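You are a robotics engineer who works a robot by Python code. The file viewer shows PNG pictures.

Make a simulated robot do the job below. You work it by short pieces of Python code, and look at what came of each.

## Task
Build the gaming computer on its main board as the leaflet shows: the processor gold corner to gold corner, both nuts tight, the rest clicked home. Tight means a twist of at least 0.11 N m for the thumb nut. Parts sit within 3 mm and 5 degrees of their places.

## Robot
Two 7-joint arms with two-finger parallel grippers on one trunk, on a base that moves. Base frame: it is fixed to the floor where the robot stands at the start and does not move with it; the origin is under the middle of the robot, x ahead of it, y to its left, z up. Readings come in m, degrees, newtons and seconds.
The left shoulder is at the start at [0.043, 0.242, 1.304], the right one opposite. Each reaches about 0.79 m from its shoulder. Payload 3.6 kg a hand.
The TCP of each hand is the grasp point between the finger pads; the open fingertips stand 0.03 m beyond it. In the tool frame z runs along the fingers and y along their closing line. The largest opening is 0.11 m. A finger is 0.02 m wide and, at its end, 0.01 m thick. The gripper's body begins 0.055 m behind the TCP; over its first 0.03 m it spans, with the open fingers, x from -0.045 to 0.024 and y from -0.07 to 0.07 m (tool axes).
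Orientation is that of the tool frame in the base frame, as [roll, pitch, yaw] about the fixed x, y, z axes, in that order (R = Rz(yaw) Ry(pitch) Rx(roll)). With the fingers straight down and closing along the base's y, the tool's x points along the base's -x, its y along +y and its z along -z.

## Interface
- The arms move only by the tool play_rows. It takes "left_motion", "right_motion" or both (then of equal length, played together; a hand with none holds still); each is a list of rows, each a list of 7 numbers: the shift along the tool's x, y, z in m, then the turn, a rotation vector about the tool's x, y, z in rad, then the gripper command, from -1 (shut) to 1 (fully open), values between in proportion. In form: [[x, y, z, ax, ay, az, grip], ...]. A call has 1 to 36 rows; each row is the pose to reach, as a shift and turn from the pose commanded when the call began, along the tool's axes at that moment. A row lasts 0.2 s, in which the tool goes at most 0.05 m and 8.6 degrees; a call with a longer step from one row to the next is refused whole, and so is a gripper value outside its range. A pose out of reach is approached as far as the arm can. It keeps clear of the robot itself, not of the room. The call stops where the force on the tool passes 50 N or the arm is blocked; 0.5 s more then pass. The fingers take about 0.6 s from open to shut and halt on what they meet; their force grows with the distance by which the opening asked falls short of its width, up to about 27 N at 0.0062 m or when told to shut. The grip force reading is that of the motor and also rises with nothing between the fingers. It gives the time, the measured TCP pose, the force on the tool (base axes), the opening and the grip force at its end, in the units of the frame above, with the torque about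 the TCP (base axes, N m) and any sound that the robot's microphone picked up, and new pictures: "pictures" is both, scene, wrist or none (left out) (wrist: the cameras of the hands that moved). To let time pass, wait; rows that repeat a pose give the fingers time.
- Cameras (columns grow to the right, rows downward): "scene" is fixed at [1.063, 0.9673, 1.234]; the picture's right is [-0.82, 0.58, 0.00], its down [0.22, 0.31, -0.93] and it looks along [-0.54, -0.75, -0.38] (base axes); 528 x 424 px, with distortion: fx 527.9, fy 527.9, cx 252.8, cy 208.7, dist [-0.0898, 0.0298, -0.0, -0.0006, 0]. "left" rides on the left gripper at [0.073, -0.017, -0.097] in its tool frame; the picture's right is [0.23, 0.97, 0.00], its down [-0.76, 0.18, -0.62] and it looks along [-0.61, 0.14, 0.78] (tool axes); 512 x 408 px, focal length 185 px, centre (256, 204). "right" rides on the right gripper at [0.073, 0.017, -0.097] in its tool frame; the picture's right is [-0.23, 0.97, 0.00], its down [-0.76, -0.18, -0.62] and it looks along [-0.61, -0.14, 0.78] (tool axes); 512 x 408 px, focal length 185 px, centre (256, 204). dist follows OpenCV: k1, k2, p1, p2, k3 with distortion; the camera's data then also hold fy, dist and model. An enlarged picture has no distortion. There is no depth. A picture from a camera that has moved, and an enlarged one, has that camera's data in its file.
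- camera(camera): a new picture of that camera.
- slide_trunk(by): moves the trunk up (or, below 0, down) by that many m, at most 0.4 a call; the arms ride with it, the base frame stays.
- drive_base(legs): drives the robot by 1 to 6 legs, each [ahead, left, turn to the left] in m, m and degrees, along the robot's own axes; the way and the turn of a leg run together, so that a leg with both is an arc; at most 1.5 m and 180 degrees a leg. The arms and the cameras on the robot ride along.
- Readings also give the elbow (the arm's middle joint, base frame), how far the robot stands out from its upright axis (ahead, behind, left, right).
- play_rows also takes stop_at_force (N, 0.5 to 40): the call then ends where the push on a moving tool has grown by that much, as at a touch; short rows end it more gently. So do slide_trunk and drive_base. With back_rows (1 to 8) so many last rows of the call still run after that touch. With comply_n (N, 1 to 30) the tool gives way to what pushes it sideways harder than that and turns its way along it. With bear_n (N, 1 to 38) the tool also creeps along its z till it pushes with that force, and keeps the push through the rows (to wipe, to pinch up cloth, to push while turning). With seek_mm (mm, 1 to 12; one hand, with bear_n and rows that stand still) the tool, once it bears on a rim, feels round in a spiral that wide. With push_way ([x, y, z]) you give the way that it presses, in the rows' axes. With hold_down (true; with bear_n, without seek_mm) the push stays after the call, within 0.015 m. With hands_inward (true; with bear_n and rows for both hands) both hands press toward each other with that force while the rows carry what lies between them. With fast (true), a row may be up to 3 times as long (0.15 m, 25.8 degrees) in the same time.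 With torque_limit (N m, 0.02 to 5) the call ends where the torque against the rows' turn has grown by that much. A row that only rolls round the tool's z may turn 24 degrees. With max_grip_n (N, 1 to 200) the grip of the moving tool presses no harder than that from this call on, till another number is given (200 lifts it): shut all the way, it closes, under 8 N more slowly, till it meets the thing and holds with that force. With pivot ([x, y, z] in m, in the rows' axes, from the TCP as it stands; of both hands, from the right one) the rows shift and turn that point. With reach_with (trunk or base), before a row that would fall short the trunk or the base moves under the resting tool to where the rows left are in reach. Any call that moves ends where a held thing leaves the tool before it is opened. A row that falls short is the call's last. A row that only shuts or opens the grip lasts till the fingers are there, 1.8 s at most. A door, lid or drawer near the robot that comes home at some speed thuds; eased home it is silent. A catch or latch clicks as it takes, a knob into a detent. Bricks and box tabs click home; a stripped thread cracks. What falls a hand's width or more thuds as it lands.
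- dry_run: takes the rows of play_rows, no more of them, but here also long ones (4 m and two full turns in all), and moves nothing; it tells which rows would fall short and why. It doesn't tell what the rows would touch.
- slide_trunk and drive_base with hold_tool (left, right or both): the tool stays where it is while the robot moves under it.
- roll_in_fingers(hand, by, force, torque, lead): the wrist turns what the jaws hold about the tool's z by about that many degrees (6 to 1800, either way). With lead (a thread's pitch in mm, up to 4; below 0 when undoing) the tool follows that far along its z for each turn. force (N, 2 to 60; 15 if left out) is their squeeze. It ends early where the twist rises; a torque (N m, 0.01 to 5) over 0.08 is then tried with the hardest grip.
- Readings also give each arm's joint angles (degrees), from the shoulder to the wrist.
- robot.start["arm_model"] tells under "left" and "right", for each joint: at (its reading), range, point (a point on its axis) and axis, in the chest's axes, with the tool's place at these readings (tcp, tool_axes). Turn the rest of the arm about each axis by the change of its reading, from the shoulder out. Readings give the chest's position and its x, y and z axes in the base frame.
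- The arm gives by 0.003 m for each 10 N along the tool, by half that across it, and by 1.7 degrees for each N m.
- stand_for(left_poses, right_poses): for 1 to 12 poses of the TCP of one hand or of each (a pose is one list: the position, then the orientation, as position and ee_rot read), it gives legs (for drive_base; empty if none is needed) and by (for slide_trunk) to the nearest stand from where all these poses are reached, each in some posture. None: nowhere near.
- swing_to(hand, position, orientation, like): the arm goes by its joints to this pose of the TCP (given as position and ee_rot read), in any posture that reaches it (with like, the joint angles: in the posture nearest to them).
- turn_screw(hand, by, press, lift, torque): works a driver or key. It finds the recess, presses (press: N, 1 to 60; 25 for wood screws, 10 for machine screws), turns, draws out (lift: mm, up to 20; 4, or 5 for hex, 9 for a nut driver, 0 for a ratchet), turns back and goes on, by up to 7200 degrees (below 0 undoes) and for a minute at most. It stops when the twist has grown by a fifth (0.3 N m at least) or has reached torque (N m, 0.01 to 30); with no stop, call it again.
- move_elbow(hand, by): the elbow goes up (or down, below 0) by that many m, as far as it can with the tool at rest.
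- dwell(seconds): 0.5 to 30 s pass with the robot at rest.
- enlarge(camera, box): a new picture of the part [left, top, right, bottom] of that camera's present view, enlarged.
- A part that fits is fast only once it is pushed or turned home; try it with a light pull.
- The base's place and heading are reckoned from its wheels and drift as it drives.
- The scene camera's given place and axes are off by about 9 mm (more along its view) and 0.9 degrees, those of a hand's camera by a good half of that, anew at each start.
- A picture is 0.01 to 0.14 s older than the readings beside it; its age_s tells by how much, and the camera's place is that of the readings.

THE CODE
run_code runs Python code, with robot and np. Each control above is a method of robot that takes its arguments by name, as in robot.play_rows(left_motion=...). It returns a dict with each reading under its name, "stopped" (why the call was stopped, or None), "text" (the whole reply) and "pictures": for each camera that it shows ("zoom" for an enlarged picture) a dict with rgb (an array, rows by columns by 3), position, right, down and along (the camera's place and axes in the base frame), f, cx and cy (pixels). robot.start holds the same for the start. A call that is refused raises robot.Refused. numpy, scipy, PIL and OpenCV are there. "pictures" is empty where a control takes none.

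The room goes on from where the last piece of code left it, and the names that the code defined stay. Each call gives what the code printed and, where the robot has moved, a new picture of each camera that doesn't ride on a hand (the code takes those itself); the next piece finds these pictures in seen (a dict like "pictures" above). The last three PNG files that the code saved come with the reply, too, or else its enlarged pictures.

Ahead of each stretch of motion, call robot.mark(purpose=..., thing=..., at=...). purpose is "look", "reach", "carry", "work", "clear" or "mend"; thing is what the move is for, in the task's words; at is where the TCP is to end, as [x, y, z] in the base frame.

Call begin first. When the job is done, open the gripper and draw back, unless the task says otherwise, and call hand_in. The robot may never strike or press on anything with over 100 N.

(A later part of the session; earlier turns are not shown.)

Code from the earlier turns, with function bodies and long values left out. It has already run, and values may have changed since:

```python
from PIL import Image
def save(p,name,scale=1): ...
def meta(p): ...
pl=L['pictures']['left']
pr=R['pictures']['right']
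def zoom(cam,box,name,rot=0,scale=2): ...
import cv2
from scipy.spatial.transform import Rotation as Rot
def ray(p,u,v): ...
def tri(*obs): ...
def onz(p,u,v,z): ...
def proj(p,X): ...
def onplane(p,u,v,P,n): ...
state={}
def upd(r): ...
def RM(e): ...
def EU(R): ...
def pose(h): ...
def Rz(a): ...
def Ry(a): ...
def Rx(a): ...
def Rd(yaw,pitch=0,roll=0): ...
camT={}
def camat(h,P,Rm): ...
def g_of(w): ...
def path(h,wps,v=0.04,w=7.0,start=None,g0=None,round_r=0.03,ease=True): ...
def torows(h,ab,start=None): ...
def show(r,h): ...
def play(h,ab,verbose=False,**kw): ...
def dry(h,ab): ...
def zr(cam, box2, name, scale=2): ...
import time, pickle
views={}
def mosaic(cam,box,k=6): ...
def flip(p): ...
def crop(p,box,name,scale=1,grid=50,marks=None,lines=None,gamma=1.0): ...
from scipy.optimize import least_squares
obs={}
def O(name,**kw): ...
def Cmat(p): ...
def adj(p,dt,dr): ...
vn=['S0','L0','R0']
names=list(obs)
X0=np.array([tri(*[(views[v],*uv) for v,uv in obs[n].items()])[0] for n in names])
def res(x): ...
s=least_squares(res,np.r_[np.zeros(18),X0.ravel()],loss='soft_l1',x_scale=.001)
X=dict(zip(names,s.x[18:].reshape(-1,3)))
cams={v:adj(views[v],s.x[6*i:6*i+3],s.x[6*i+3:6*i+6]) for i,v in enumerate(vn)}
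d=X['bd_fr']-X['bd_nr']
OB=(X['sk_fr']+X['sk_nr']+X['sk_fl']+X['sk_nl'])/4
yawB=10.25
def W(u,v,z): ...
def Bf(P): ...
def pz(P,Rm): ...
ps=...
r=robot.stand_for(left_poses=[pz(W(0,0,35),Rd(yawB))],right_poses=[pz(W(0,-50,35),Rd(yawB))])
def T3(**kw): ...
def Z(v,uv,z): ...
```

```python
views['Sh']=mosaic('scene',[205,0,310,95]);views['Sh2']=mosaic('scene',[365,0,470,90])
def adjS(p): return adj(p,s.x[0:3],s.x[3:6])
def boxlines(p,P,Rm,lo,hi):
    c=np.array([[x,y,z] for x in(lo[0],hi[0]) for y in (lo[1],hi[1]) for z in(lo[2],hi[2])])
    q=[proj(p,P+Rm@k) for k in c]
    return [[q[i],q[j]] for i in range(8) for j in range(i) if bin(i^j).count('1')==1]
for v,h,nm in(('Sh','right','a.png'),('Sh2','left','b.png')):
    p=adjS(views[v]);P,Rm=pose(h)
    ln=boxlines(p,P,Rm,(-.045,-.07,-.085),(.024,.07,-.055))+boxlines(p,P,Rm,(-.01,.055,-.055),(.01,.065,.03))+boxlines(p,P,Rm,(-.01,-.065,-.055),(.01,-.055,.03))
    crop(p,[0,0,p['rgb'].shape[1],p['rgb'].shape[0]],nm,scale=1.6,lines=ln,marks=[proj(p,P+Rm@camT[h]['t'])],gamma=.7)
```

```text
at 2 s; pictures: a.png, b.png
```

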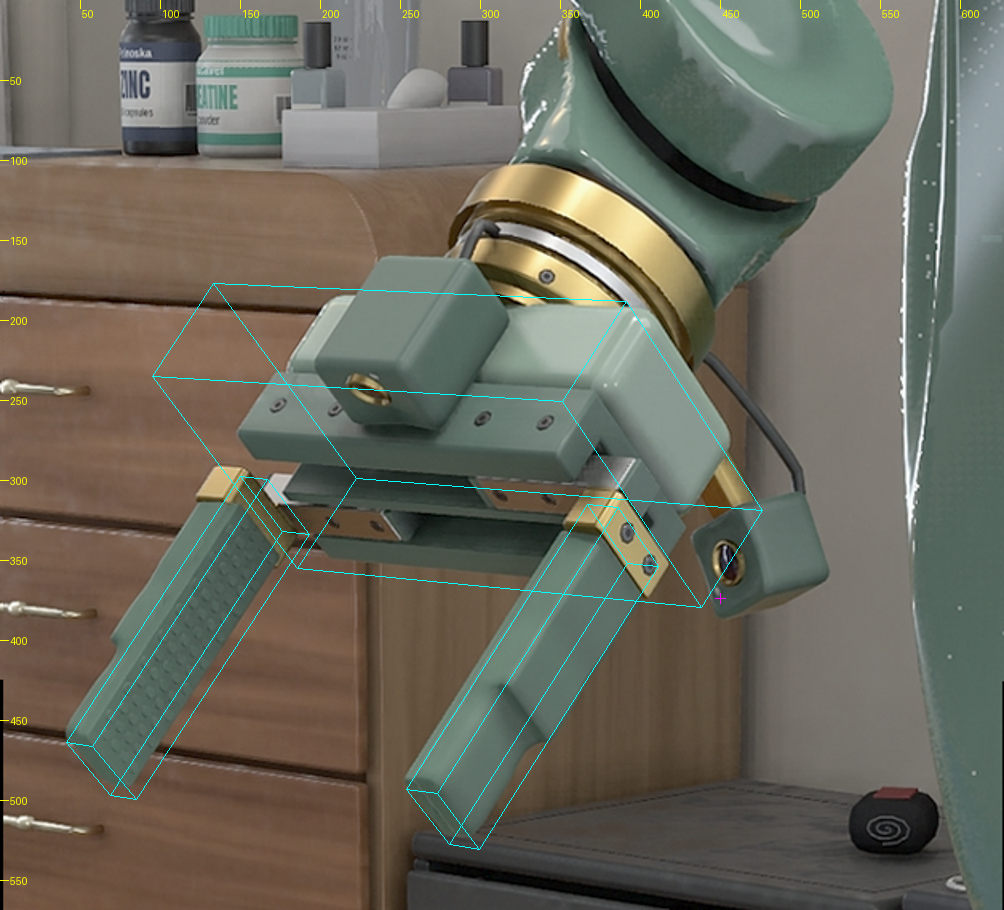

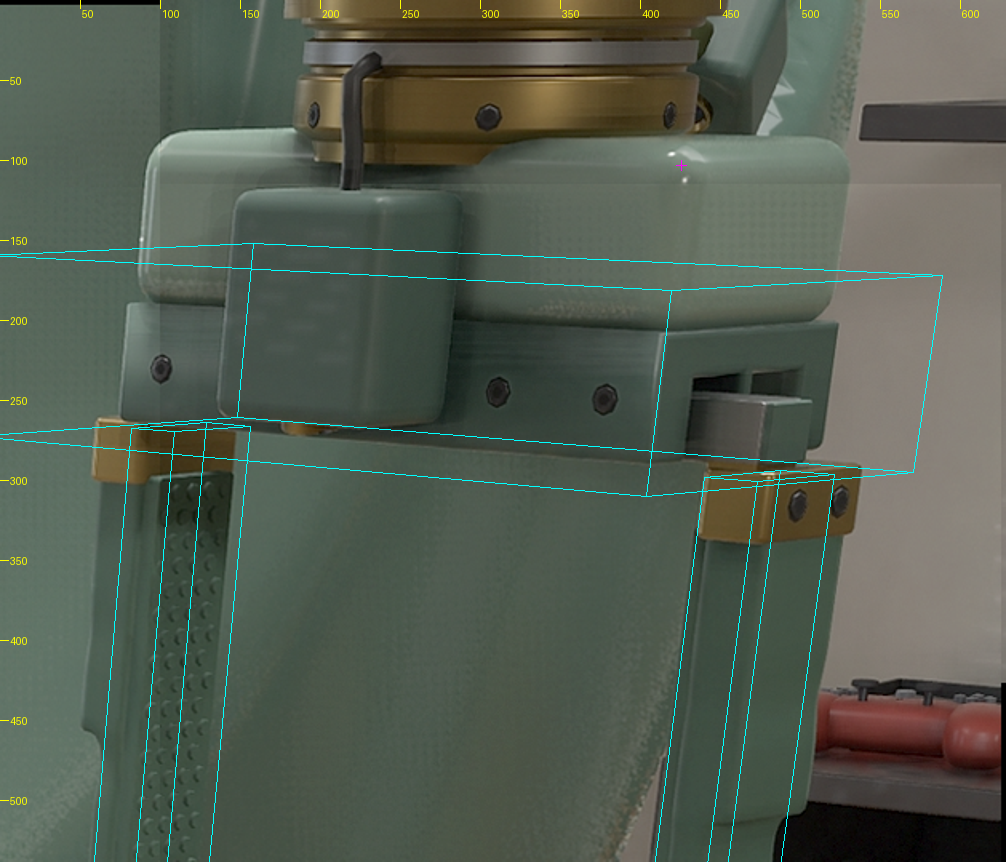

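```python
views['Lg']=mosaic('left',[20,140,440,340],k=3)
p=views['Lg'];print(p['rgb'].shape)
crop(p,[0,0,p['rgb'].shape[1],p['rgb'].shape[0]],'a.png',scale=1,grid=100,gamma=.7)
AM=robot.start['arm_model']
def fk(h,q,full=False):
    m=AM[h];Rm=np.eye(3);t=np.zeros(3);pts=[];axs=[]
    for i in range(7):
        a=np.array(m['axis'][i]);a/=np.linalg.norm(a);p_=np.array(m['point'][i])
        pts.append(Rm@p_+t);axs.append(Rm@a)
        Ri=Rot.from_rotvec(a*np.radians(q[i]-m['at'][i])).as_matrix()
        t=t+Rm@(p_-Ri@p_);Rm=Rm@Ri
    P=Rm@np.array(m['tcp'])+t;T=Rm@np.array(m['tool_axes']).T
    return (P,T,np.array(pts),np.array(axs)) if full else (P,T)
Cp=np.array(state['chest position']);Ca=np.array(state['chest axes']).T
for h in('left','right'):
    P,T=fk(h,state[h+'_joint angles']);print(Cp+Ca@P,state[h+'_position'],EU(Ca@T),state[h+'_ee_rot'])
```

```text
(600, 1259, 3)
[0.3632 0.4163 1.1048] [0.3646, 0.4173, 1.1084] [-179.9895   -0.0933 -179.9543] [-180.0, -0.1, -180.0]
[ 0.3808 -0.0494  1.0707] [0.3816, -0.048, 1.073] [ 179.4226   45.8871 -170.8943] [179.2, 45.8, -170.9]
at 2 s; pictures: a.png
```

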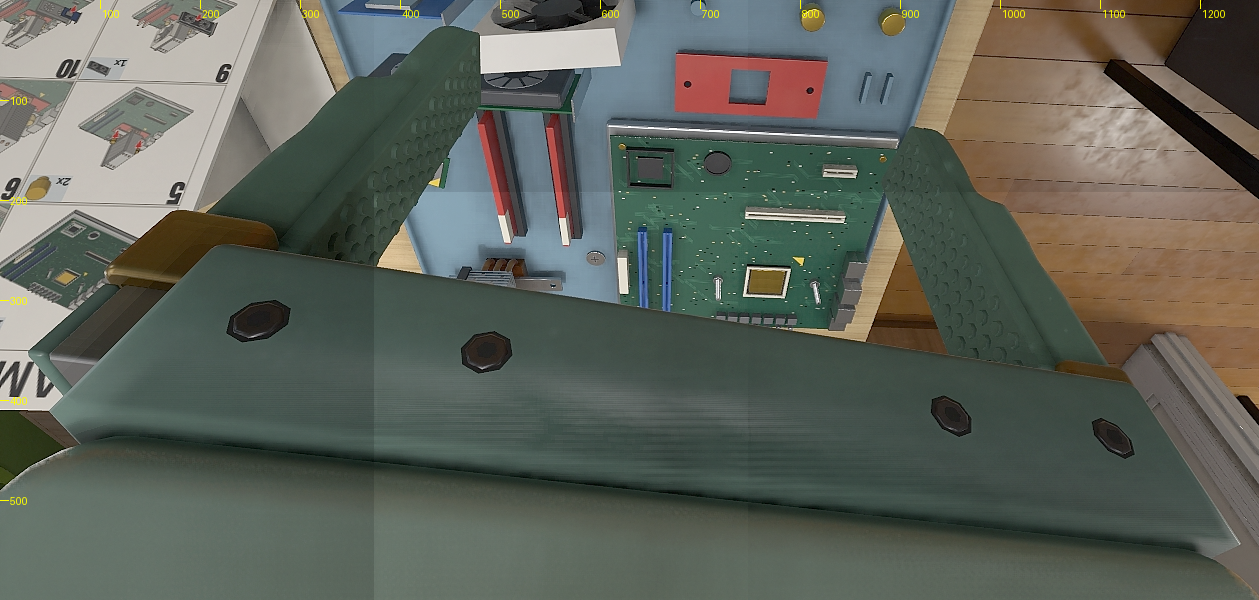

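```python
p=cams_Lg=adj(views['Lg'],s.x[6:9],s.x[9:12]);P,Rm=pose('left')
def toolpt(p,uv,ax,val,P,Rm):
    o,d=ray(p,*uv);o=Rm.T@(o-P);d=Rm.T@d;return ((o+d*(val-o[ax])/d[ax])*1000).round(1)
for uv in[(215,244),(1140,385),(52,410),(1239,543)]: print(uv,toolpt(p,uv,0,.021,P,Rm),toolpt(views['Lg'],uv,0,.021,P,Rm))
for uv,y in[((480,35),-.055),((480,100),-.055),((912,128),.055),((886,190),.055)]: print(uv,toolpt(p,uv,1,y,P,Rm),toolpt(views['Lg'],uv,1,y,P,Rm))
ps=adjS(views['Sh2'])
for uv in [(655/1.6,465/1.6),(663/1.6,336/1.6),(838/1.6,322/1.6),(120/1.6,420/1.6),(128/1.6,303/1.6)]:
    print(uv,toolpt(ps,uv,0,-.021 if uv[0]<500 else .021,P,Rm))
def ik(h,P,T,q0,iters=60,center=0.0):
    q=np.array(q0,float);rg=np.array(AM[h]['range'])
    for it in range(iters):
        p,Rm,pts,axs=fk(h,q,True)
        e=np.r_[P-p,Rot.from_matrix(T@Rm.T).as_rotvec()*.2]
        J=np.vstack([np.cross(axs,p-pts).T,axs.T*.2])
        Jp=J.T@np.linalg.inv(J@J.T+1e-4*np.eye(6))
        dq=Jp@e
        if center and it<iters-10:
            mid=rg.mean(1);half=(rg[:,1]-rg[:,0])/2;zz=(q-mid)/half
            dq+=(np.eye(7)-Jp@J)@(-center*zz**5)
        elif np.linalg.norm(e)<1e-5: break
        dq=np.degrees(dq);dq*=min(1,15/max(abs(dq).max(),1e-9))
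        q=np.clip(q+dq,rg[:,0],rg[:,1])
    p,Rm=fk(h,q);err=np.linalg.norm(np.r_[P-p,Rot.from_matrix(T@Rm.T).as_rotvec()*.2])
    return q,err,float(np.minimum(q-rg[:,0],rg[:,1]-q).min())
Cp0=np.array([0.0235,0.002,1.309]);Ca0=Ry(3.6)
def reach(h,stand,P,T,q0=None):
    u,v,hd,dz=stand;Rb=Rz(yawB+hd);b=W(u,v,0);b[2]=0
    Cp=b+Rb@(Cp0+[0,0,dz]);Ca=Rb@Ca0
    if q0 is None: q0=AM[h]['at']
    return ik(h,Ca.T@(P-Cp),Ca.T@T,q0,center=.3)
```

```text
(215, 244) [ 21.  -59.5 -55.2] [ 21.  -59.8 -54.5]
(1140, 385) [ 21.   57.9 -55.2] [ 21.   54.1 -55. ]
(52, 410) [ 21.  -59.4 -74.6] [ 21.  -59.7 -73.5]
(1239, 543) [ 21.   56.8 -75. ] [ 21.   52.9 -74.2]
(480, 35) [ 13.8 -55.   20.3] [ 14.6 -55.   18. ]
(480, 100) [ -2.7 -55.   19.4] [ -1.1 -55.   17. ]
(912, 128) [ 9.7 55.  28.6] [ 6.7 55.  32.6]
(886, 190) [-9.  55.  24.6] [-12.4  55.   28.7]
(409.375, 290.625) [-21.   53.5 -57.3]
(414.375, 210.0) [-21.   52.  -76.7]
(523.75, 201.25) [ 21.   54.4 -77.4]
(75.0, 262.5) [-21.  -58.1 -57.3]
(80.0, 189.375) [-21.  -58.5 -76.8]
at 2 s; pictures: none, as the robot has not moved
```

```python
def RB(yaw,pitch=0,roll=0): return Rd(yawB+yaw,pitch,roll)
def tipP(u,v,z,Rm,back=.03): return W(u,v,z)-Rm[:,2]*back
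tasks={'cpu_pick-90':((-105,-335,-21),RB(-90)),'cpu_pl0':((0,0,4),RB(0)),'cpu_pick0':((-105,-335,-21),RB(0)),'sock90':((0,0,4),RB(90)),'sock-90':((0,0,4),RB(-90)),
'plate-90':((-212,-39,-18),RB(-90)),'plate90':((-212,-39,-18),RB(90)),'cool':((33,-273,80),RB(0)),'cool_up':((0,0,160),RB(0)),'nutpick':((-274,61,-15),RB(-30,40)),'nutpickR':((-274,1,-15),RB(30,40)),
'nL-20':((0,50,35),RB(-20,45)),'nL-100':((0,50,35),RB(-100,45)),'nR20':((0,-50,35),RB(20,45)),'nR100':((0,-50,35),RB(100,45)),
'fanpick':((-271,-178,30),RB(7)),'fanpl':((0,-35,100),RB(-90)),'rampick':((-113,-253,0),RB(0,30)),'ram':((0,-101,20),RB(0,30)),'coin-90':((2,-179,-22),RB(-90)),'coin90':((2,-179,-22),RB(90)),
'gpu-90':((-220,-245,25),RB(-90)),'gpu90':((-220,-245,25),RB(90)),'wifi-90':((-275,-285,15),RB(-90)),'wifi90':((-275,-285,15),RB(90)),'wifipl90':((-145,45,35),RB(90)),'wifipl-90':((-145,45,35),RB(-90))}
def scan(h,stand):
    out=[]
    for n,(t_,Rm) in tasks.items():
        q,err,m=reach(h,stand,tipP(*t_,Rm),Rm)
        out.append(f"{n}:{'X%d'%(err*1000) if err>.001 else '%d/e%d'%(m,q[3])}")
    print(h,stand,' '.join(out))
t=time.time()
for st in[(-575,-300,-25,-.15),(-575,-200,0,-.15),(-575,-150,0,-.2)]:
    scan('left',st)
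    if st[2]==0: scan('right',st)
print(time.time()-t)
```

```text
left (-575, -300, -25, -0.15) cpu_pick-90:43/e100 cpu_pl0:52/e91 cpu_pick0:43/e100 sock90:17/e91 sock-90:52/e91 plate-90:5/e138 plate90:X40 cool:45/e79 cool_up:32/e95 nutpick:5/e131 nutpickR:X78 nL-20:31/e112 nL-100:17/e49 nR20:17/e126 nR100:X103 fanpick:X55 fanpl:42/e97 rampick:12/e131 ram:23/e120 coin-90:53/e90 coin90:X8 gpu-90:7/e136 gpu90:X191 wifi-90:5/e138 wifi90:X252 wifipl90:19/e124 wifipl-90:19/e124
left (-575, -200, 0, -0.15) cpu_pick-90:0/e36 cpu_pl0:46/e61 cpu_pick0:0/e36 sock90:15/e61 sock-90:45/e61 plate-90:25/e118 plate90:X80 cool:X77 cool_up:35/e65 nutpick:1/e142 nutpickR:3/e140 nL-20:40/e103 nL-100:19/e21 nR20:37/e97 nR100:X41 fanpick:24/e119 fanpl:45/e64 rampick:25/e93 ram:44/e90 coin-90:13/e28 coin90:13/e28 gpu-90:28/e98 gpu90:0/e98 wifi-90:20/e100 wifi90:X60 wifipl90:X4 wifipl-90:35/e108
right (-575, -200, 0, -0.15) cpu_pick-90:39/e91 cpu_pl0:X208 cpu_pick0:33/e91 sock90:X344 sock-90:X213 plate-90:4/e67 plate90:X110 cool:X12 cool_up:X193 nutpick:X295 nutpickR:X37 nL-20:X359 nL-100:X380 nR20:10/e66 nR100:X404 fanpick:28/e112 fanpl:X166 rampick:12/e110 ram:9/e56 coin-90:X7 coin90:X309 gpu-90:30/e113 gpu90:X63 wifi-90:16/e127 wifi90:X2 wifipl90:X315 wifipl-90:X148
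left (-575, -150, 0, -0.2) cpu_pick-90:X92 cpu_pl0:42/e62 cpu_pick0:X92 sock90:10/e62 sock-90:41/e62 plate-90:25/e118 plate90:X51 cool:X110 cool_up:28/e60 nutpick:X84 nutpickR:X148 nL-20:35/e108 nL-100:35/e43 nR20:32/e96 nR100:X61 fanpick:28/e113 fanpl:38/e60 rampick:17/e87 ram:39/e88 coin-90:X2 coin90:X2 gpu-90:19/e90 gpu90:X10 wifi-90:11/e91 wifi90:X72 wifipl90:X3 wifipl-90:33/e110
right (-575, -150, 0, -0.2) cpu_pick-90:41/e97 cpu_pl0:X152 cpu_pick0:28/e97 sock90:X296 sock-90:X154 plate-90:14/e84 plate90:X93 cool:X16 cool_up:X147 nutpick:X204 nutpickR:0/e114 nL-20:X195 nL-100:X327 nR20:19/e82 nR100:X376 fanpick:21/e122 fanpl:X112 rampick:14/e119 ram:19/e72 coin-90:21/e41 coin90:X278 gpu-90:23/e120 gpu90:X91 wifi-90:8/e135 wifi90:X39 wifipl90:X227 wifipl-90:X57
3.015469789505005
at 2 s; pictures: none, as the robot has not moved
```

```python
crop(pr,[150,0,340,90],'a.png',scale=5,grid=10,gamma=.7)
for uv in[(174,10),(180,25),(192,50),(200,55),(225,58),(260,52),(290,38),(308,15)]: print(uv,onz(pr,*uv,.05),onz(pr,*uv,.25))
tasks={'cpu_pick-90':((-105,-335,-21),RB(-90)),'cpu_pl0':((0,0,4),RB(0)),'sock-90':((0,0,4),RB(-90)),
'plate-90':((-212,-39,-18),RB(-90)),'cool':((33,-273,80),RB(0)),'cool_up':((0,0,160),RB(0)),'nutpick':((-274,61,-15),RB(-70,30)),'nutpickR':((-274,1,-15),RB(-90,-30)),
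'nL-45':((0,50,35),RB(-45,30)),'nL-135':((0,50,35),RB(-135,30)),'nR-47':((0,-50,35),RB(-47,-30)),'nR-133':((0,-50,35),RB(-133,-30)),'nR47':((0,-50,35),RB(47,30)),'nR133':((0,-50,35),RB(133,30)),
'fanpick':((-271,-178,30),RB(7)),'fanpl':((0,-35,100),RB(-90)),'rampick':((-113,-253,0),RB(0,25)),'rampick1':((-113,-198,0),RB(0,25)),'ram':((0,-101,20),RB(0,25)),'coin-90':((2,-179,-22),RB(-90)),
'gpu-90':((-220,-245,25),RB(-90)),'wifi-90':((-275,-285,15),RB(-90)),'wifipl-90':((-145,45,35),RB(-90))}
for st in[(-575,-250,-20,-.05),(-575,-250,-20,-.12),(-575,-300,-25,-.05),(-575,-300,-35,-.05),(-575,-250,-35,0),(-575,-200,-25,-.05),(-575,-200,-40,0)]:
    scan('left',st)
```

```text
(174, 10) [-0.0115 -0.2744  0.05  ] [ 0.029  -0.2204  0.25  ]
(180, 25) [ 0.0352 -0.2716  0.05  ] [ 0.0672 -0.2181  0.25  ]
(192, 50) [ 0.1231 -0.2575  0.05  ] [ 0.1391 -0.2066  0.25  ]
(200, 55) [ 0.148  -0.2292  0.05  ] [ 0.1594 -0.1835  0.25  ]
(225, 58) [ 0.1846 -0.1202  0.05  ] [ 0.1894 -0.0943  0.25  ]
(260, 52) [0.2005 0.0433 0.05  ] [0.2024 0.0394 0.25  ]
(290, 38) [0.1838 0.1828 0.05  ] [0.1888 0.1536 0.25  ]
(308, 15) [0.1291 0.2645 0.05  ] [0.144  0.2204 0.25  ]
left (-575, -250, -20, -0.05) cpu_pick-90:38/e72 cpu_pl0:65/e78 sock-90:65/e78 plate-90:21/e122 cool:42/e55 cool_up:48/e92 nutpick:26/e117 nutpickR:18/e125 nL-45:52/e91 nL-135:28/e30 nR-47:38/e45 nR-133:47/e96 nR47:38/e96 nR133:X90 fanpick:12/e131 fanpl:54/e89 rampick:37/e106 rampick1:31/e112 ram:42/e101 coin-90:52/e66 gpu-90:28/e115 wifi-90:28/e115 wifipl-90:27/e116
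left (-575, -250, -20, -0.12) cpu_pick-90:42/e82 cpu_pl0:57/e86 sock-90:57/e86 plate-90:10/e133 cool:46/e62 cool_up:37/e93 nutpick:15/e128 nutpickR:6/e137 nL-45:44/e99 nL-135:26/e47 nR-47:31/e57 nR-133:39/e104 nR47:15/e104 nR133:X132 fanpick:3/e140 fanpl:47/e93 rampick:28/e115 rampick1:21/e122 ram:34/e109 coin-90:59/e77 gpu-90:20/e123 wifi-90:20/e123 wifipl-90:20/e123
left (-575, -300, -25, -0.05) cpu_pick-90:53/e88 cpu_pl0:62/e81 sock-90:62/e81 plate-90:19/e124 cool:59/e72 cool_up:48/e95 nutpick:33/e110 nutpickR:14/e129 nL-45:31/e87 nL-135:22/e24 nR-47:42/e58 nR-133:40/e103 nR47:40/e103 nR133:X96 fanpick:4/e139 fanpl:50/e93 rampick:27/e116 rampick1:22/e121 ram:37/e106 coin-90:66/e77 gpu-90:17/e126 wifi-90:16/e127 wifipl-90:28/e115
left (-575, -300, -35, -0.05) cpu_pick-90:45/e98 cpu_pl0:55/e88 sock-90:55/e88 plate-90:15/e128 cool:58/e85 cool_up:42/e101 nutpick:36/e107 nutpickR:11/e132 nL-45:16/e90 nL-135:36/e41 nR-47:45/e71 nR-133:33/e110 nR47:26/e110 nR133:X116 fanpick:X8 fanpl:43/e100 rampick:20/e123 rampick1:16/e127 ram:30/e113 coin-90:56/e87 gpu-90:10/e133 wifi-90:10/e133 wifipl-90:25/e118
left (-575, -250, -35, 0) cpu_pick-90:53/e82 cpu_pl0:60/e83 sock-90:60/e83 plate-90:22/e121 cool:64/e74 cool_up:41/e102 nutpick:X160 nutpickR:21/e122 nL-45:53/e90 nL-135:38/e40 nR-47:48/e60 nR-133:42/e101 nR47:42/e101 nR133:X108 fanpick:10/e133 fanpl:45/e98 rampick:34/e109 rampick1:28/e115 ram:38/e105 coin-90:67/e76 gpu-90:23/e120 wifi-90:24/e119 wifipl-90:27/e116
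left (-575, -200, -25, -0.05) cpu_pick-90:35/e68 cpu_pl0:59/e84 sock-90:59/e84 plate-90:18/e125 cool:41/e54 cool_up:45/e98 nutpick:19/e124 nutpickR:18/e125 nL-45:44/e99 nL-135:39/e50 nR-47:38/e50 nR-133:46/e97 nR47:34/e97 nR133:X122 fanpick:14/e129 fanpl:49/e94 rampick:38/e103 rampick1:32/e111 ram:40/e103 coin-90:53/e67 gpu-90:31/e112 wifi-90:32/e111 wifipl-90:22/e121
left (-575, -200, -40, 0) cpu_pick-90:52/e78 cpu_pl0:55/e88 sock-90:55/e88 plate-90:20/e123 cool:64/e73 cool_up:36/e107 nutpick:X179 nutpickR:21/e122 nL-45:46/e97 nL-135:40/e54 nR-47:49/e64 nR-133:40/e103 nR47:38/e103 nR133:X140 fanpick:12/e131 fanpl:41/e102 rampick:36/e107 rampick1:30/e113 ram:36/e107 coin-90:66/e77 gpu-90:26/e117 wifi-90:28/e115 wifipl-90:23/e120
at 2 s; pictures: a.png
```

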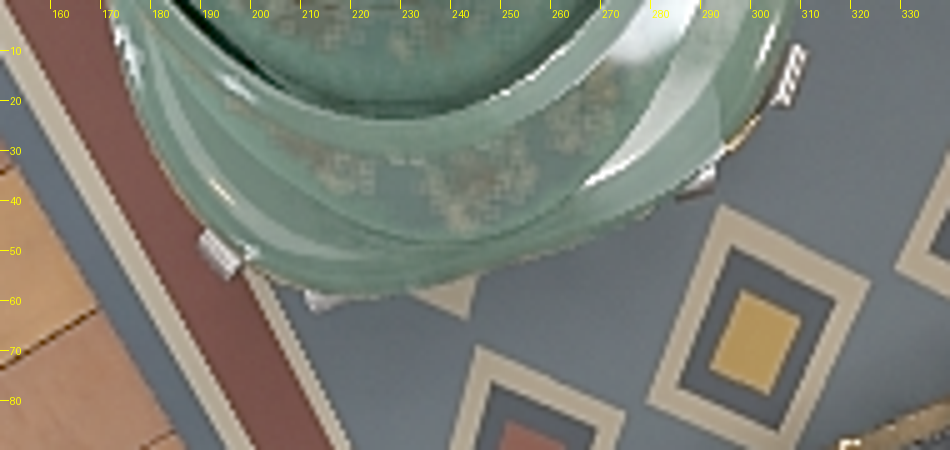

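```python
print(Bf(tri((pr,785/2,113/2),(pl,588/2,168/2))[0]),tri((pr,785/2,113/2),(pl,588/2,168/2))[1])
print(Bf(tri((pr,877/2,114/2),(pl,611/2,183/2))[0]),Bf(tri((pr,1019/2,114/2),(pl,643/2,209/2))[0]))
for st in[(-610,-220,-28,-.07),(-610,-220,-35,-.07),(-610,-200,-32,-.10),(-615,-230,-40,-.07),(-615,-200,-40,-.07)]:
    scan('left',st)
```

```text
[-326.9559  114.5699 -718.9299] [0.0013, 0.0013]
[-326.8754  116.2292 -453.91  ] [-322.5611  122.165  -239.0827]
left (-610, -220, -28, -0.07) cpu_pick-90:43/e72 cpu_pl0:64/e79 sock-90:64/e79 plate-90:18/e125 cool:47/e53 cool_up:45/e91 nutpick:14/e121 nutpickR:16/e127 nL-45:50/e93 nL-135:32/e34 nR-47:36/e44 nR-133:47/e96 nR47:32/e96 nR133:X95 fanpick:11/e132 fanpl:54/e89 rampick:37/e106 rampick1:30/e113 ram:42/e101 coin-90:58/e66 gpu-90:28/e115 wifi-90:28/e115 wifipl-90:26/e117
left (-610, -220, -35, -0.07) cpu_pick-90:54/e81 cpu_pl0:58/e85 sock-90:58/e85 plate-90:15/e128 cool:57/e66 cool_up:45/e97 nutpick:2/e121 nutpickR:12/e131 nL-45:45/e96 nL-135:34/e45 nR-47:40/e58 nR-133:40/e103 nR47:22/e103 nR133:X124 fanpick:6/e137 fanpl:48/e95 rampick:31/e112 rampick1:24/e119 ram:36/e107 coin-90:66/e76 gpu-90:21/e122 wifi-90:22/e121 wifipl-90:22/e121
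left (-610, -200, -32, -0.1) cpu_pick-90:48/e77 cpu_pl0:56/e87 sock-90:56/e87 plate-90:12/e131 cool:53/e59 cool_up:40/e96 nutpick:14/e129 nutpickR:10/e133 nL-45:43/e100 nL-135:29/e51 nR-47:34/e56 nR-133:41/e102 nR47:13/e102 nR133:X137 fanpick:7/e136 fanpl:49/e94 rampick:32/e111 rampick1:25/e118 ram:35/e108 coin-90:62/e74 gpu-90:24/e119 wifi-90:24/e119 wifipl-90:20/e123
left (-615, -230, -40, -0.07) cpu_pick-90:55/e88 cpu_pl0:56/e87 sock-90:56/e87 plate-90:14/e129 cool:58/e73 cool_up:42/e99 nutpick:X6 nutpickR:10/e133 nL-45:35/e95 nL-135:32/e45 nR-47:40/e63 nR-133:37/e106 nR47:20/e106 nR133:X128 fanpick:2/e141 fanpl:46/e97 rampick:26/e117 rampick1:20/e123 ram:33/e110 coin-90:62/e81 gpu-90:17/e126 wifi-90:17/e126 wifipl-90:22/e121
left (-615, -200, -40, -0.07) cpu_pick-90:57/e83 cpu_pl0:55/e88 sock-90:55/e88 plate-90:13/e130 cool:58/e68 cool_up:43/e100 nutpick:X22 nutpickR:11/e132 nL-45:44/e99 nL-135:32/e51 nR-47:38/e61 nR-133:38/e105 nR47:17/e105 nR133:X139 fanpick:5/e138 fanpl:45/e98 rampick:30/e113 rampick1:23/e120 ram:34/e109 coin-90:65/e78 gpu-90:21/e122 wifi-90:21/e122 wifipl-90:20/e123
at 2 s; pictures: none, as the robot has not moved
```

```python
b=W(-618,-212,0);hd=yawB-30
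x0,y0,h0=state['robot x, y, heading'];th=np.radians(hd-h0)
D=Rz(-h0)[:2,:2]@(b[:2]-[x0,y0]);leg=Rz(-np.degrees(th)/2)[:2,:2]@D/(np.sin(th/2)/(th/2));print(b,hd,leg)
endP=b+Rz(hd)@np.array([0.3646,0.4173,0]);endP[2]=1.107
robot.mark(purpose='reach',thing='processor',at=endP.tolist())
r=upd(robot.drive_base(legs=[[float(leg[0]),float(leg[1]),float(np.degrees(th))]]));print(r['text'])
pl1=robot.camera(camera='left')['pictures']['left'];pr1=robot.camera(camera='right')['pictures']['right']
save(flip(pl1),'a.png',2);save(flip(pr1),'b.png',2)
```

```text
[0.1231 0.2405 0.8131] -19.75 [0.0811 0.2627]
time_s: 5.0
left_position: [0.61, 0.5167, 1.1068]
left_ee_rot: [180.0, 0.0, 160.0]
left_contact_force: [0.0, -0.2, -0.8]
left_wrist_torque: [0.0, -0.02, 0.02]
left_gripper_width: 0.1101
left_grip_force: 0.0
left_joint angles: [41.2, 79.6, -34.1, 116.6, 125.3, -120.1, 73.4]
left_elbow: [0.4134, 0.7257, 1.2596]
right_position: [0.4658, 0.0747, 1.0731]
right_ee_rot: [179.4, 45.7, 168.9]
right_contact_force: [-0.4, 0.1, 0.0]
right_wrist_torque: [0.01, -0.01, -0.02]
right_gripper_width: 0.11
right_grip_force: 0.1
right_joint angles: [135.5, -16.5, -146.6, 135.1, -164.2, 65.7, -31.4]
right_elbow: [0.338, 0.0259, 1.4866]
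trunk travel left (down, up): [-0.419, 0.345]
robot x, y, heading: [0.1252, 0.2463, -20.2]
stands out: [0.419, 0.309, 0.617, 0.307]
chest position: [0.1467, 0.2428, 1.3082]
chest axes: [[0.9369, -0.3439, -0.0627], [0.3445, 0.9388, -0.0007], [0.0591, -0.0209, 0.998]]
at 5 s; pictures: scene, a.png, b.png
```

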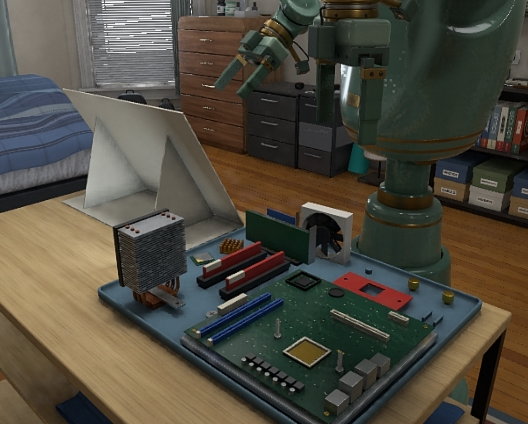

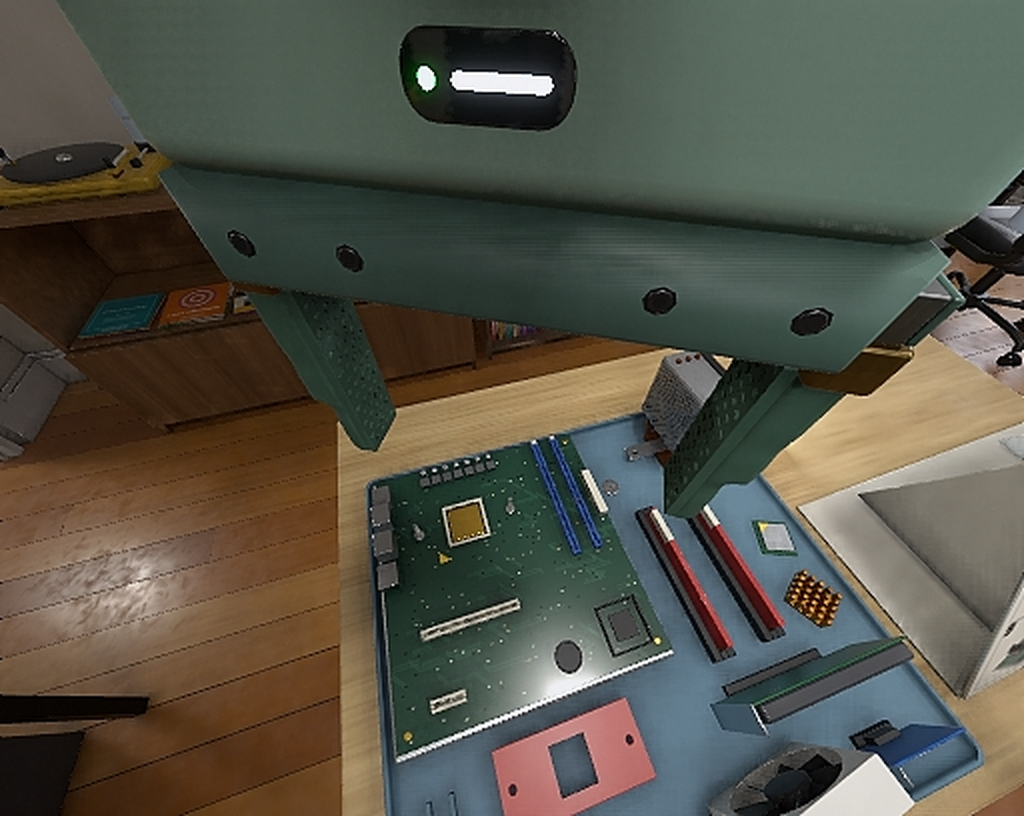

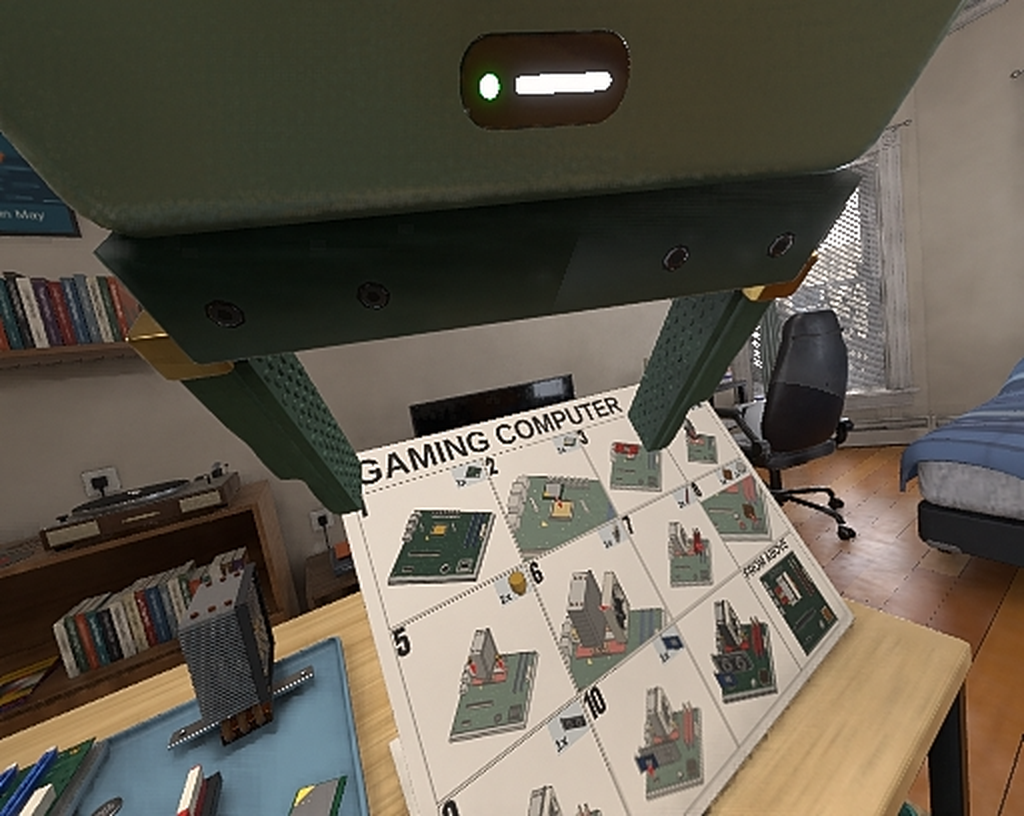

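```python
views['L1']=flip(mosaic('left',[20,0,335,235]))
views['R1']=flip(mosaic('right',[320,0,512,135]))
_=zr('right',[650,385,770,480],'c.png')
p=views['L1'];print(p['rgb'].shape)
crop(p,[0,150,1100,1410],'a.png',grid=100);crop(p,[750,0,1890,1410],'b.png',grid=100)
```

```text
(1410, 1890, 3)
at 5 s; pictures: c.png, a.png, b.png
```

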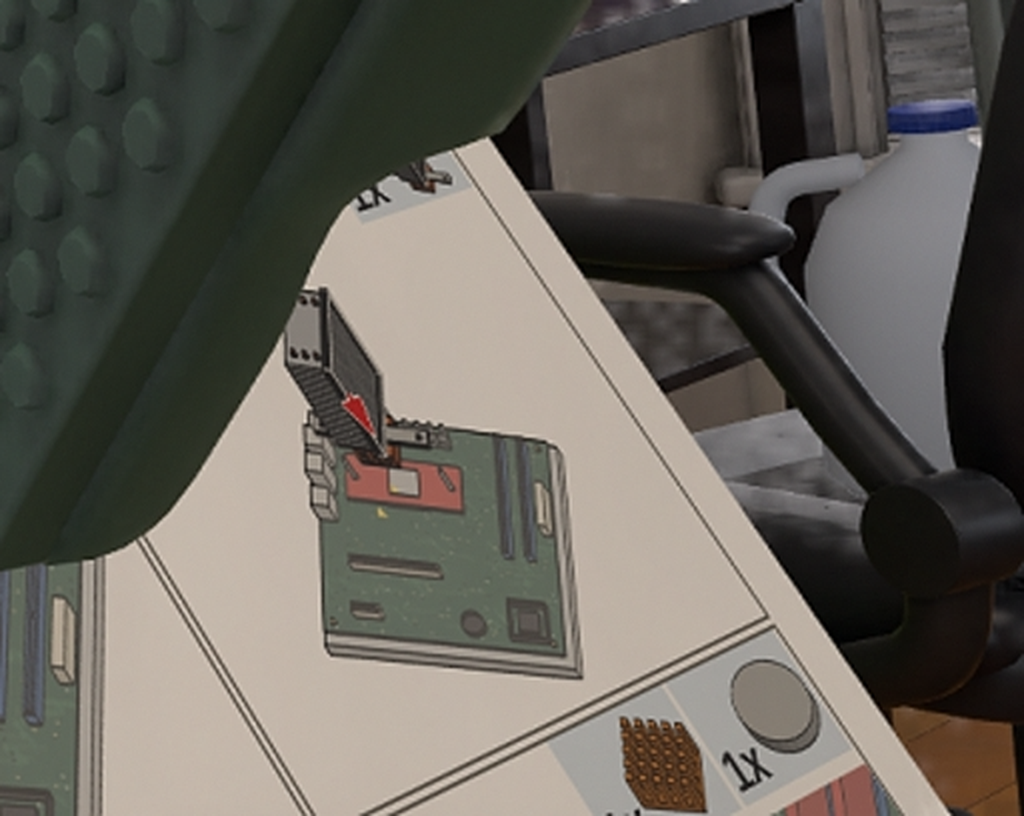

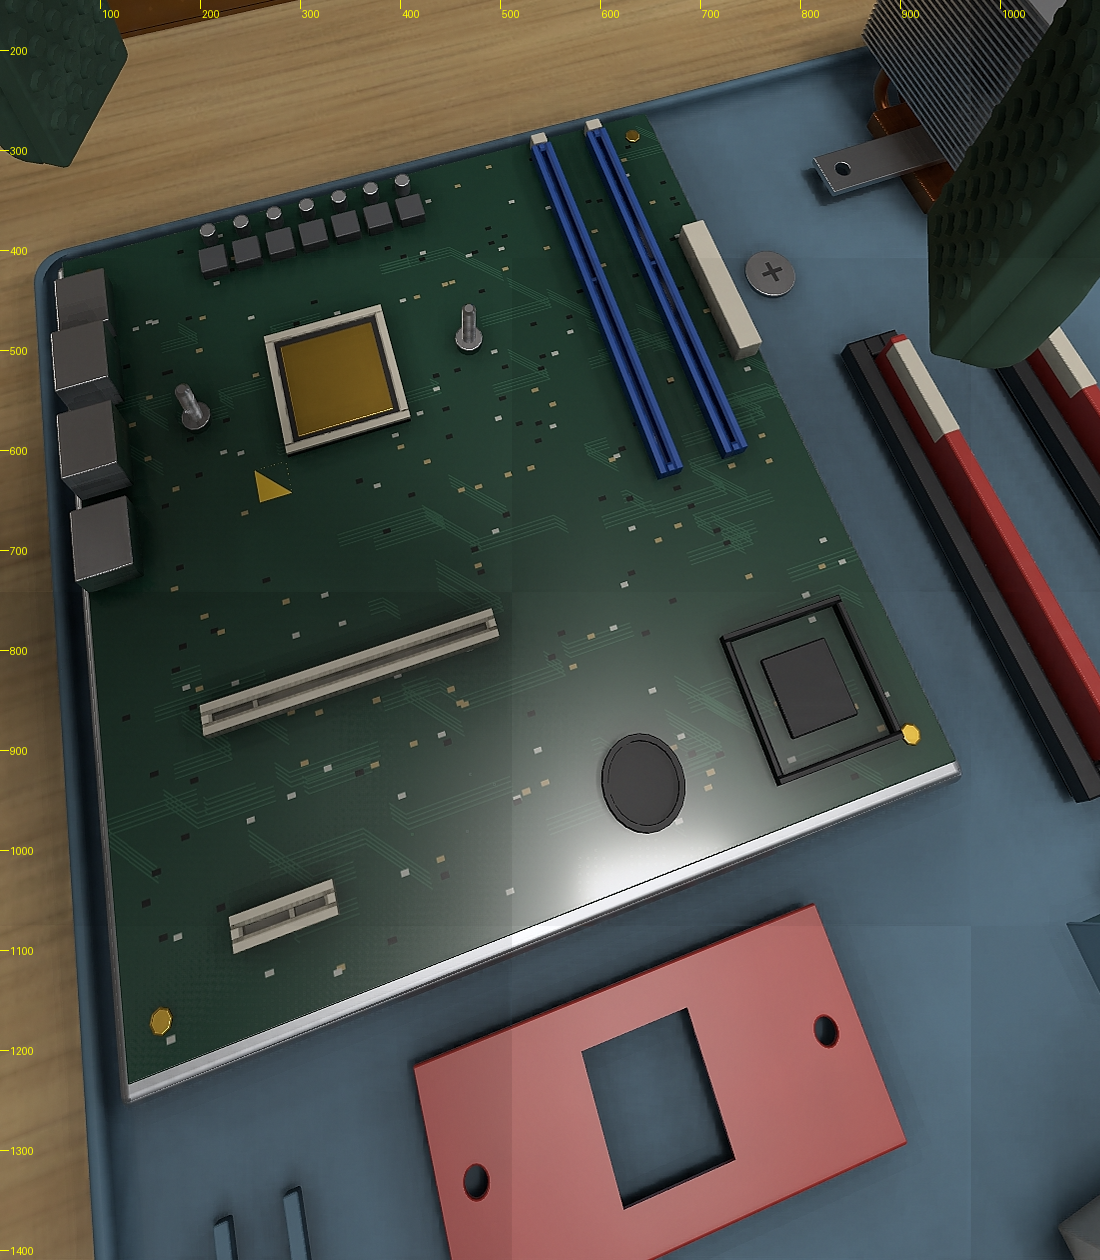

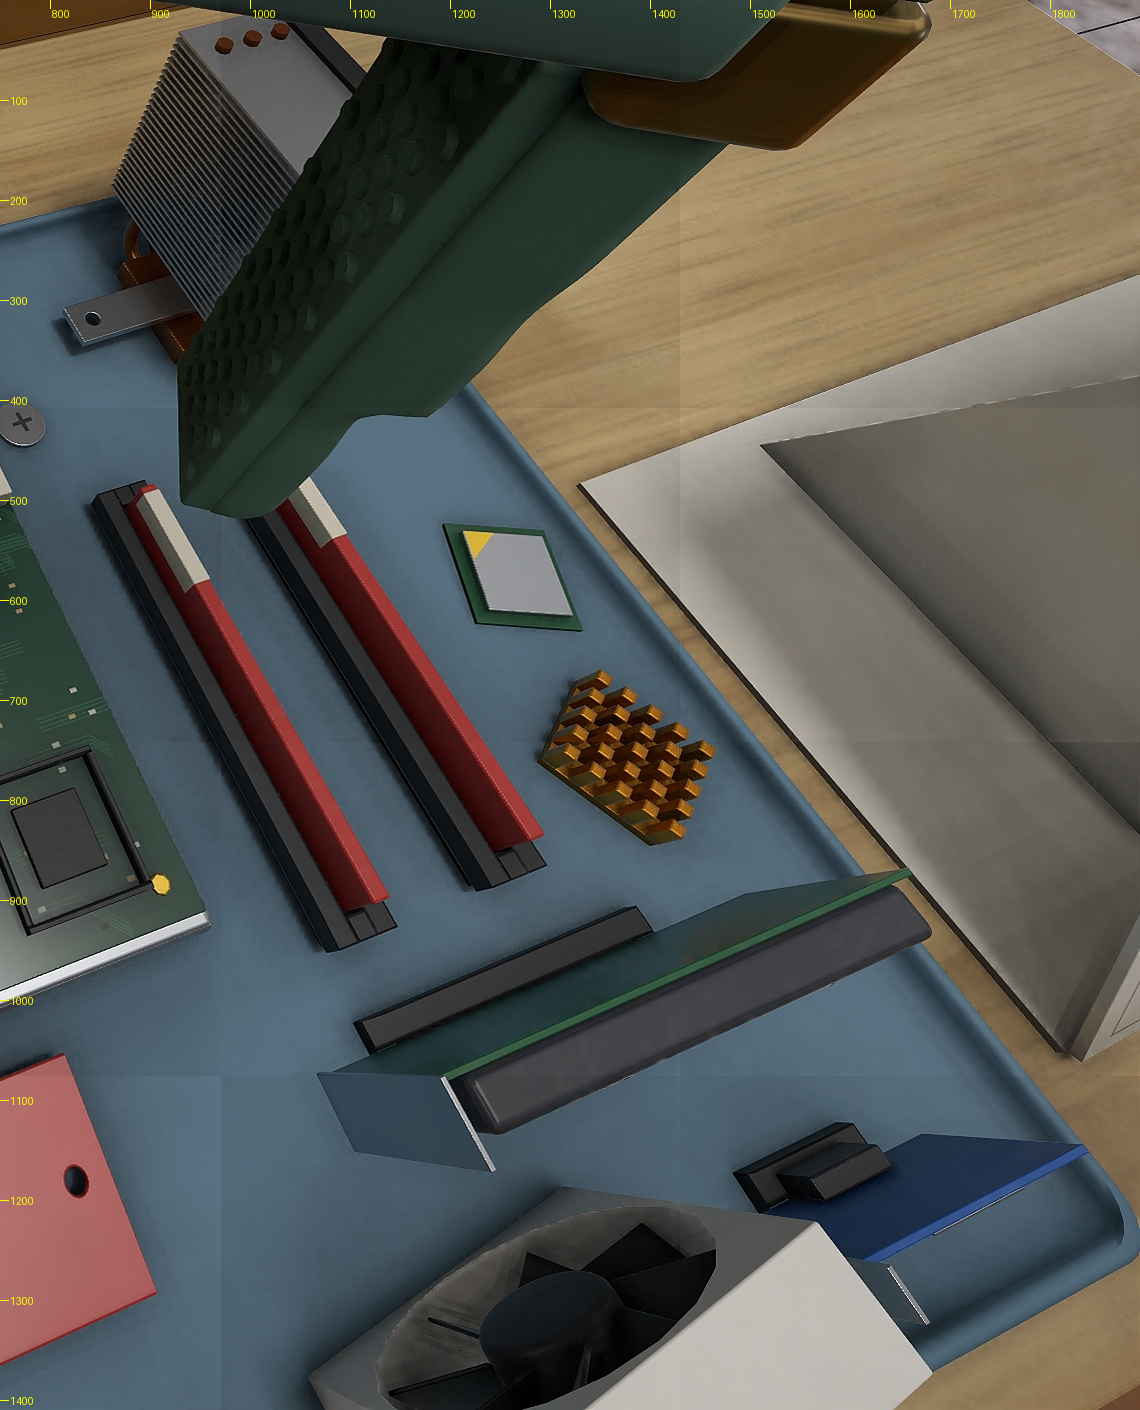

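```python
from scipy import ndimage as ndi
from scipy.spatial import cKDTree
def toB(p):
    q=dict(p);M=Rz(-yawB);q['position']=Bf(p['position'])
    for k in('right','down','along'): q[k]=M@np.array(p[k])
    return q
def projN(p,Xs):
    d=(np.asarray(Xs,float)-p['position'])@Cmat(p);return d[...,:2]/d[...,2:3]*p['f']+[p['cx'],p['cy']]
def ortho(p,z=0,ur=(-170,80),vr=(-155,95),res=.2):
    us=np.arange(ur[1],ur[0],-res);vs=np.arange(vr[1],vr[0],-res)
    G=np.stack(np.broadcast_arrays(us[:,None],vs[None,:],np.array(float(z))),-1)
    q=projN(p,G)-.5;back=((G-p['position'])@p['along'])<=1;q[back]=-10
    im=cv2.remap(p['rgb'],q[...,0].astype(np.float32),q[...,1].astype(np.float32),cv2.INTER_CUBIC)
    return im,us,vs
def specks(p):
    im,us,vs=ortho(p);f=im.astype(np.float32);g=cv2.GaussianBlur(f[...,0],(0,0),.8)
    bg=np.stack([cv2.medianBlur(im[...,k].copy(),31) for k in range(3)],-1).astype(np.float32)
    d=g-bg[...,0];ok=(bg[...,1]>bg[...,0]*1.12+2)&(bg[...,1]>bg[...,2]*1.02)
    lab,n=ndi.label((d>22)&ok);out=[]
    for i,sl in enumerate(ndi.find_objects(lab)):
        h,w=sl[0].stop-sl[0].start,sl[1].stop-sl[1].start
        if not(4<=h<=20 and 6<=w<=22): continue
        s2=(slice(max(sl[0].start-3,0),sl[0].stop+3),slice(max(sl[1].start-3,0),sl[1].stop+3))
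        dd=d[s2];pk=dd.max()
        if pk<35 or not ok[s2].all(): continue
        m=ndi.binary_dilation(lab[s2]==i+1,iterations=2);wgt=np.clip((dd-.3*pk)/(.4*pk),0,1)*m
        a=wgt.sum()*.04
        if not 1.5<a<5.5: continue
        cy,cx=ndi.center_of_mass(wgt);out.append([us[0]-(cy+s2[0].start)*.2,vs[0]-(cx+s2[1].start)*.2,0])
    out=np.array(out).reshape(-1,3);return out,projN(p,out)
def pnp(p,Xs,uv,fs=1.0):
    Xs=np.array(Xs,float);uv=np.array(uv,float)
    r=least_squares(lambda x:(projN(adj(p,x[:3],x[3:]/300),Xs)-uv).ravel(),np.zeros(6),loss='soft_l1',f_scale=fs)
    q=adj(p,r.x[:3],r.x[3:]/300);return q,np.linalg.norm(projN(q,Xs)-uv,axis=1)
CB={v:toB(cams[v]) for v in cams};XB={n:Bf(x) for n,x in X.items()}
for n,uv in dict(sk_fr=(381,456),sk_nr=(410,564),sk_nl=(286,601),sk_fl=(264,488),sc_nl=(161,1171),sc_fr=(633,286),pl_hr=(826,1181),pl_hl=(476,1332),co_hl=(843,319),coin=(772,422),bd_fr=(647,267),bd_nl=(128,1235),bd_nr=(955,911),stud_r=(469,459),stud_l=(182,540),gpu_tr=(1661,872),wifi_tr=(1837,1149),cpu_g=(1213,531),co_p4=(974,44),co_p6=(1029,30),fan_fl=(1568,1221),pl_nr=(906,1292),pw_nr=(735,1309),pw_nl=(624,1358),pw_fl=(582,1202),pw_fr=(687,1158)).items():
    if n not in('fan_fl',): O(n,L1=uv)
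O('fan_fr',L1=(1568,1221));O('fan_nr',L1=(1682,1372))
nn=[n for n in obs if 'L1' in obs[n]]
c0=toB(views['L1']);CB['L1'],e=pnp(c0,[XB[n] for n in nn],[obs[n]['L1'] for n in nn]);print(dict(zip(nn,e.round(1))));print(c0['position'],CB['L1']['position'])
SP={v:specks(CB[v]) for v in('S0','L0','L1','R0')}
for v in SP: print(v,len(SP[v][0]))
for v,nm in(('S0','a.png'),('L1','b.png')):
    im,us,vs=ortho(CB[v]);im=im.copy()
    for q in SP[v][0]: cv2.circle(im,(int((vs[0]-q[1])/.2),int((us[0]-q[0])/.2)),12,(255,0,255),1)
    Image.fromarray(im).save(nm)
```

```text
{'sk_fr': np.float64(2.1), 'sk_nr': np.float64(3.8), 'sk_nl': np.float64(3.6), 'sk_fl': np.float64(3.3), 'sc_nl': np.float64(1.6), 'sc_fr': np.float64(1.9), 'stud_r': np.float64(0.5), 'stud_l': np.float64(1.9), 'pl_hr': np.float64(0.7), 'pl_hl': np.float64(0.4), 'pl_nr': np.float64(3.8), 'pw_nr': np.float64(0.3), 'pw_nl': np.float64(0.6), 'pw_fl': np.float64(1.2), 'pw_fr': np.float64(0.3), 'fan_nr': np.float64(6.8), 'fan_fr': np.float64(2.6), 'co_hl': np.float64(1.5), 'coin': np.float64(0.8), 'bd_fr': np.float64(4.0), 'bd_nl': np.float64(3.6), 'bd_nr': np.float64(1.5), 'co_p4': np.float64(3.4), 'co_p6': np.float64(1.4), 'gpu_tr': np.float64(5.6), 'wifi_tr': np.float64(2.3), 'cpu_g': np.float64(1.4)}
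[-160.7304   -4.8397  392.7022] [-162.0979   -3.6773  394.9358]
S0 69
L0 97
L1 90
R0 53
at 5 s; pictures: a.png, b.png
```

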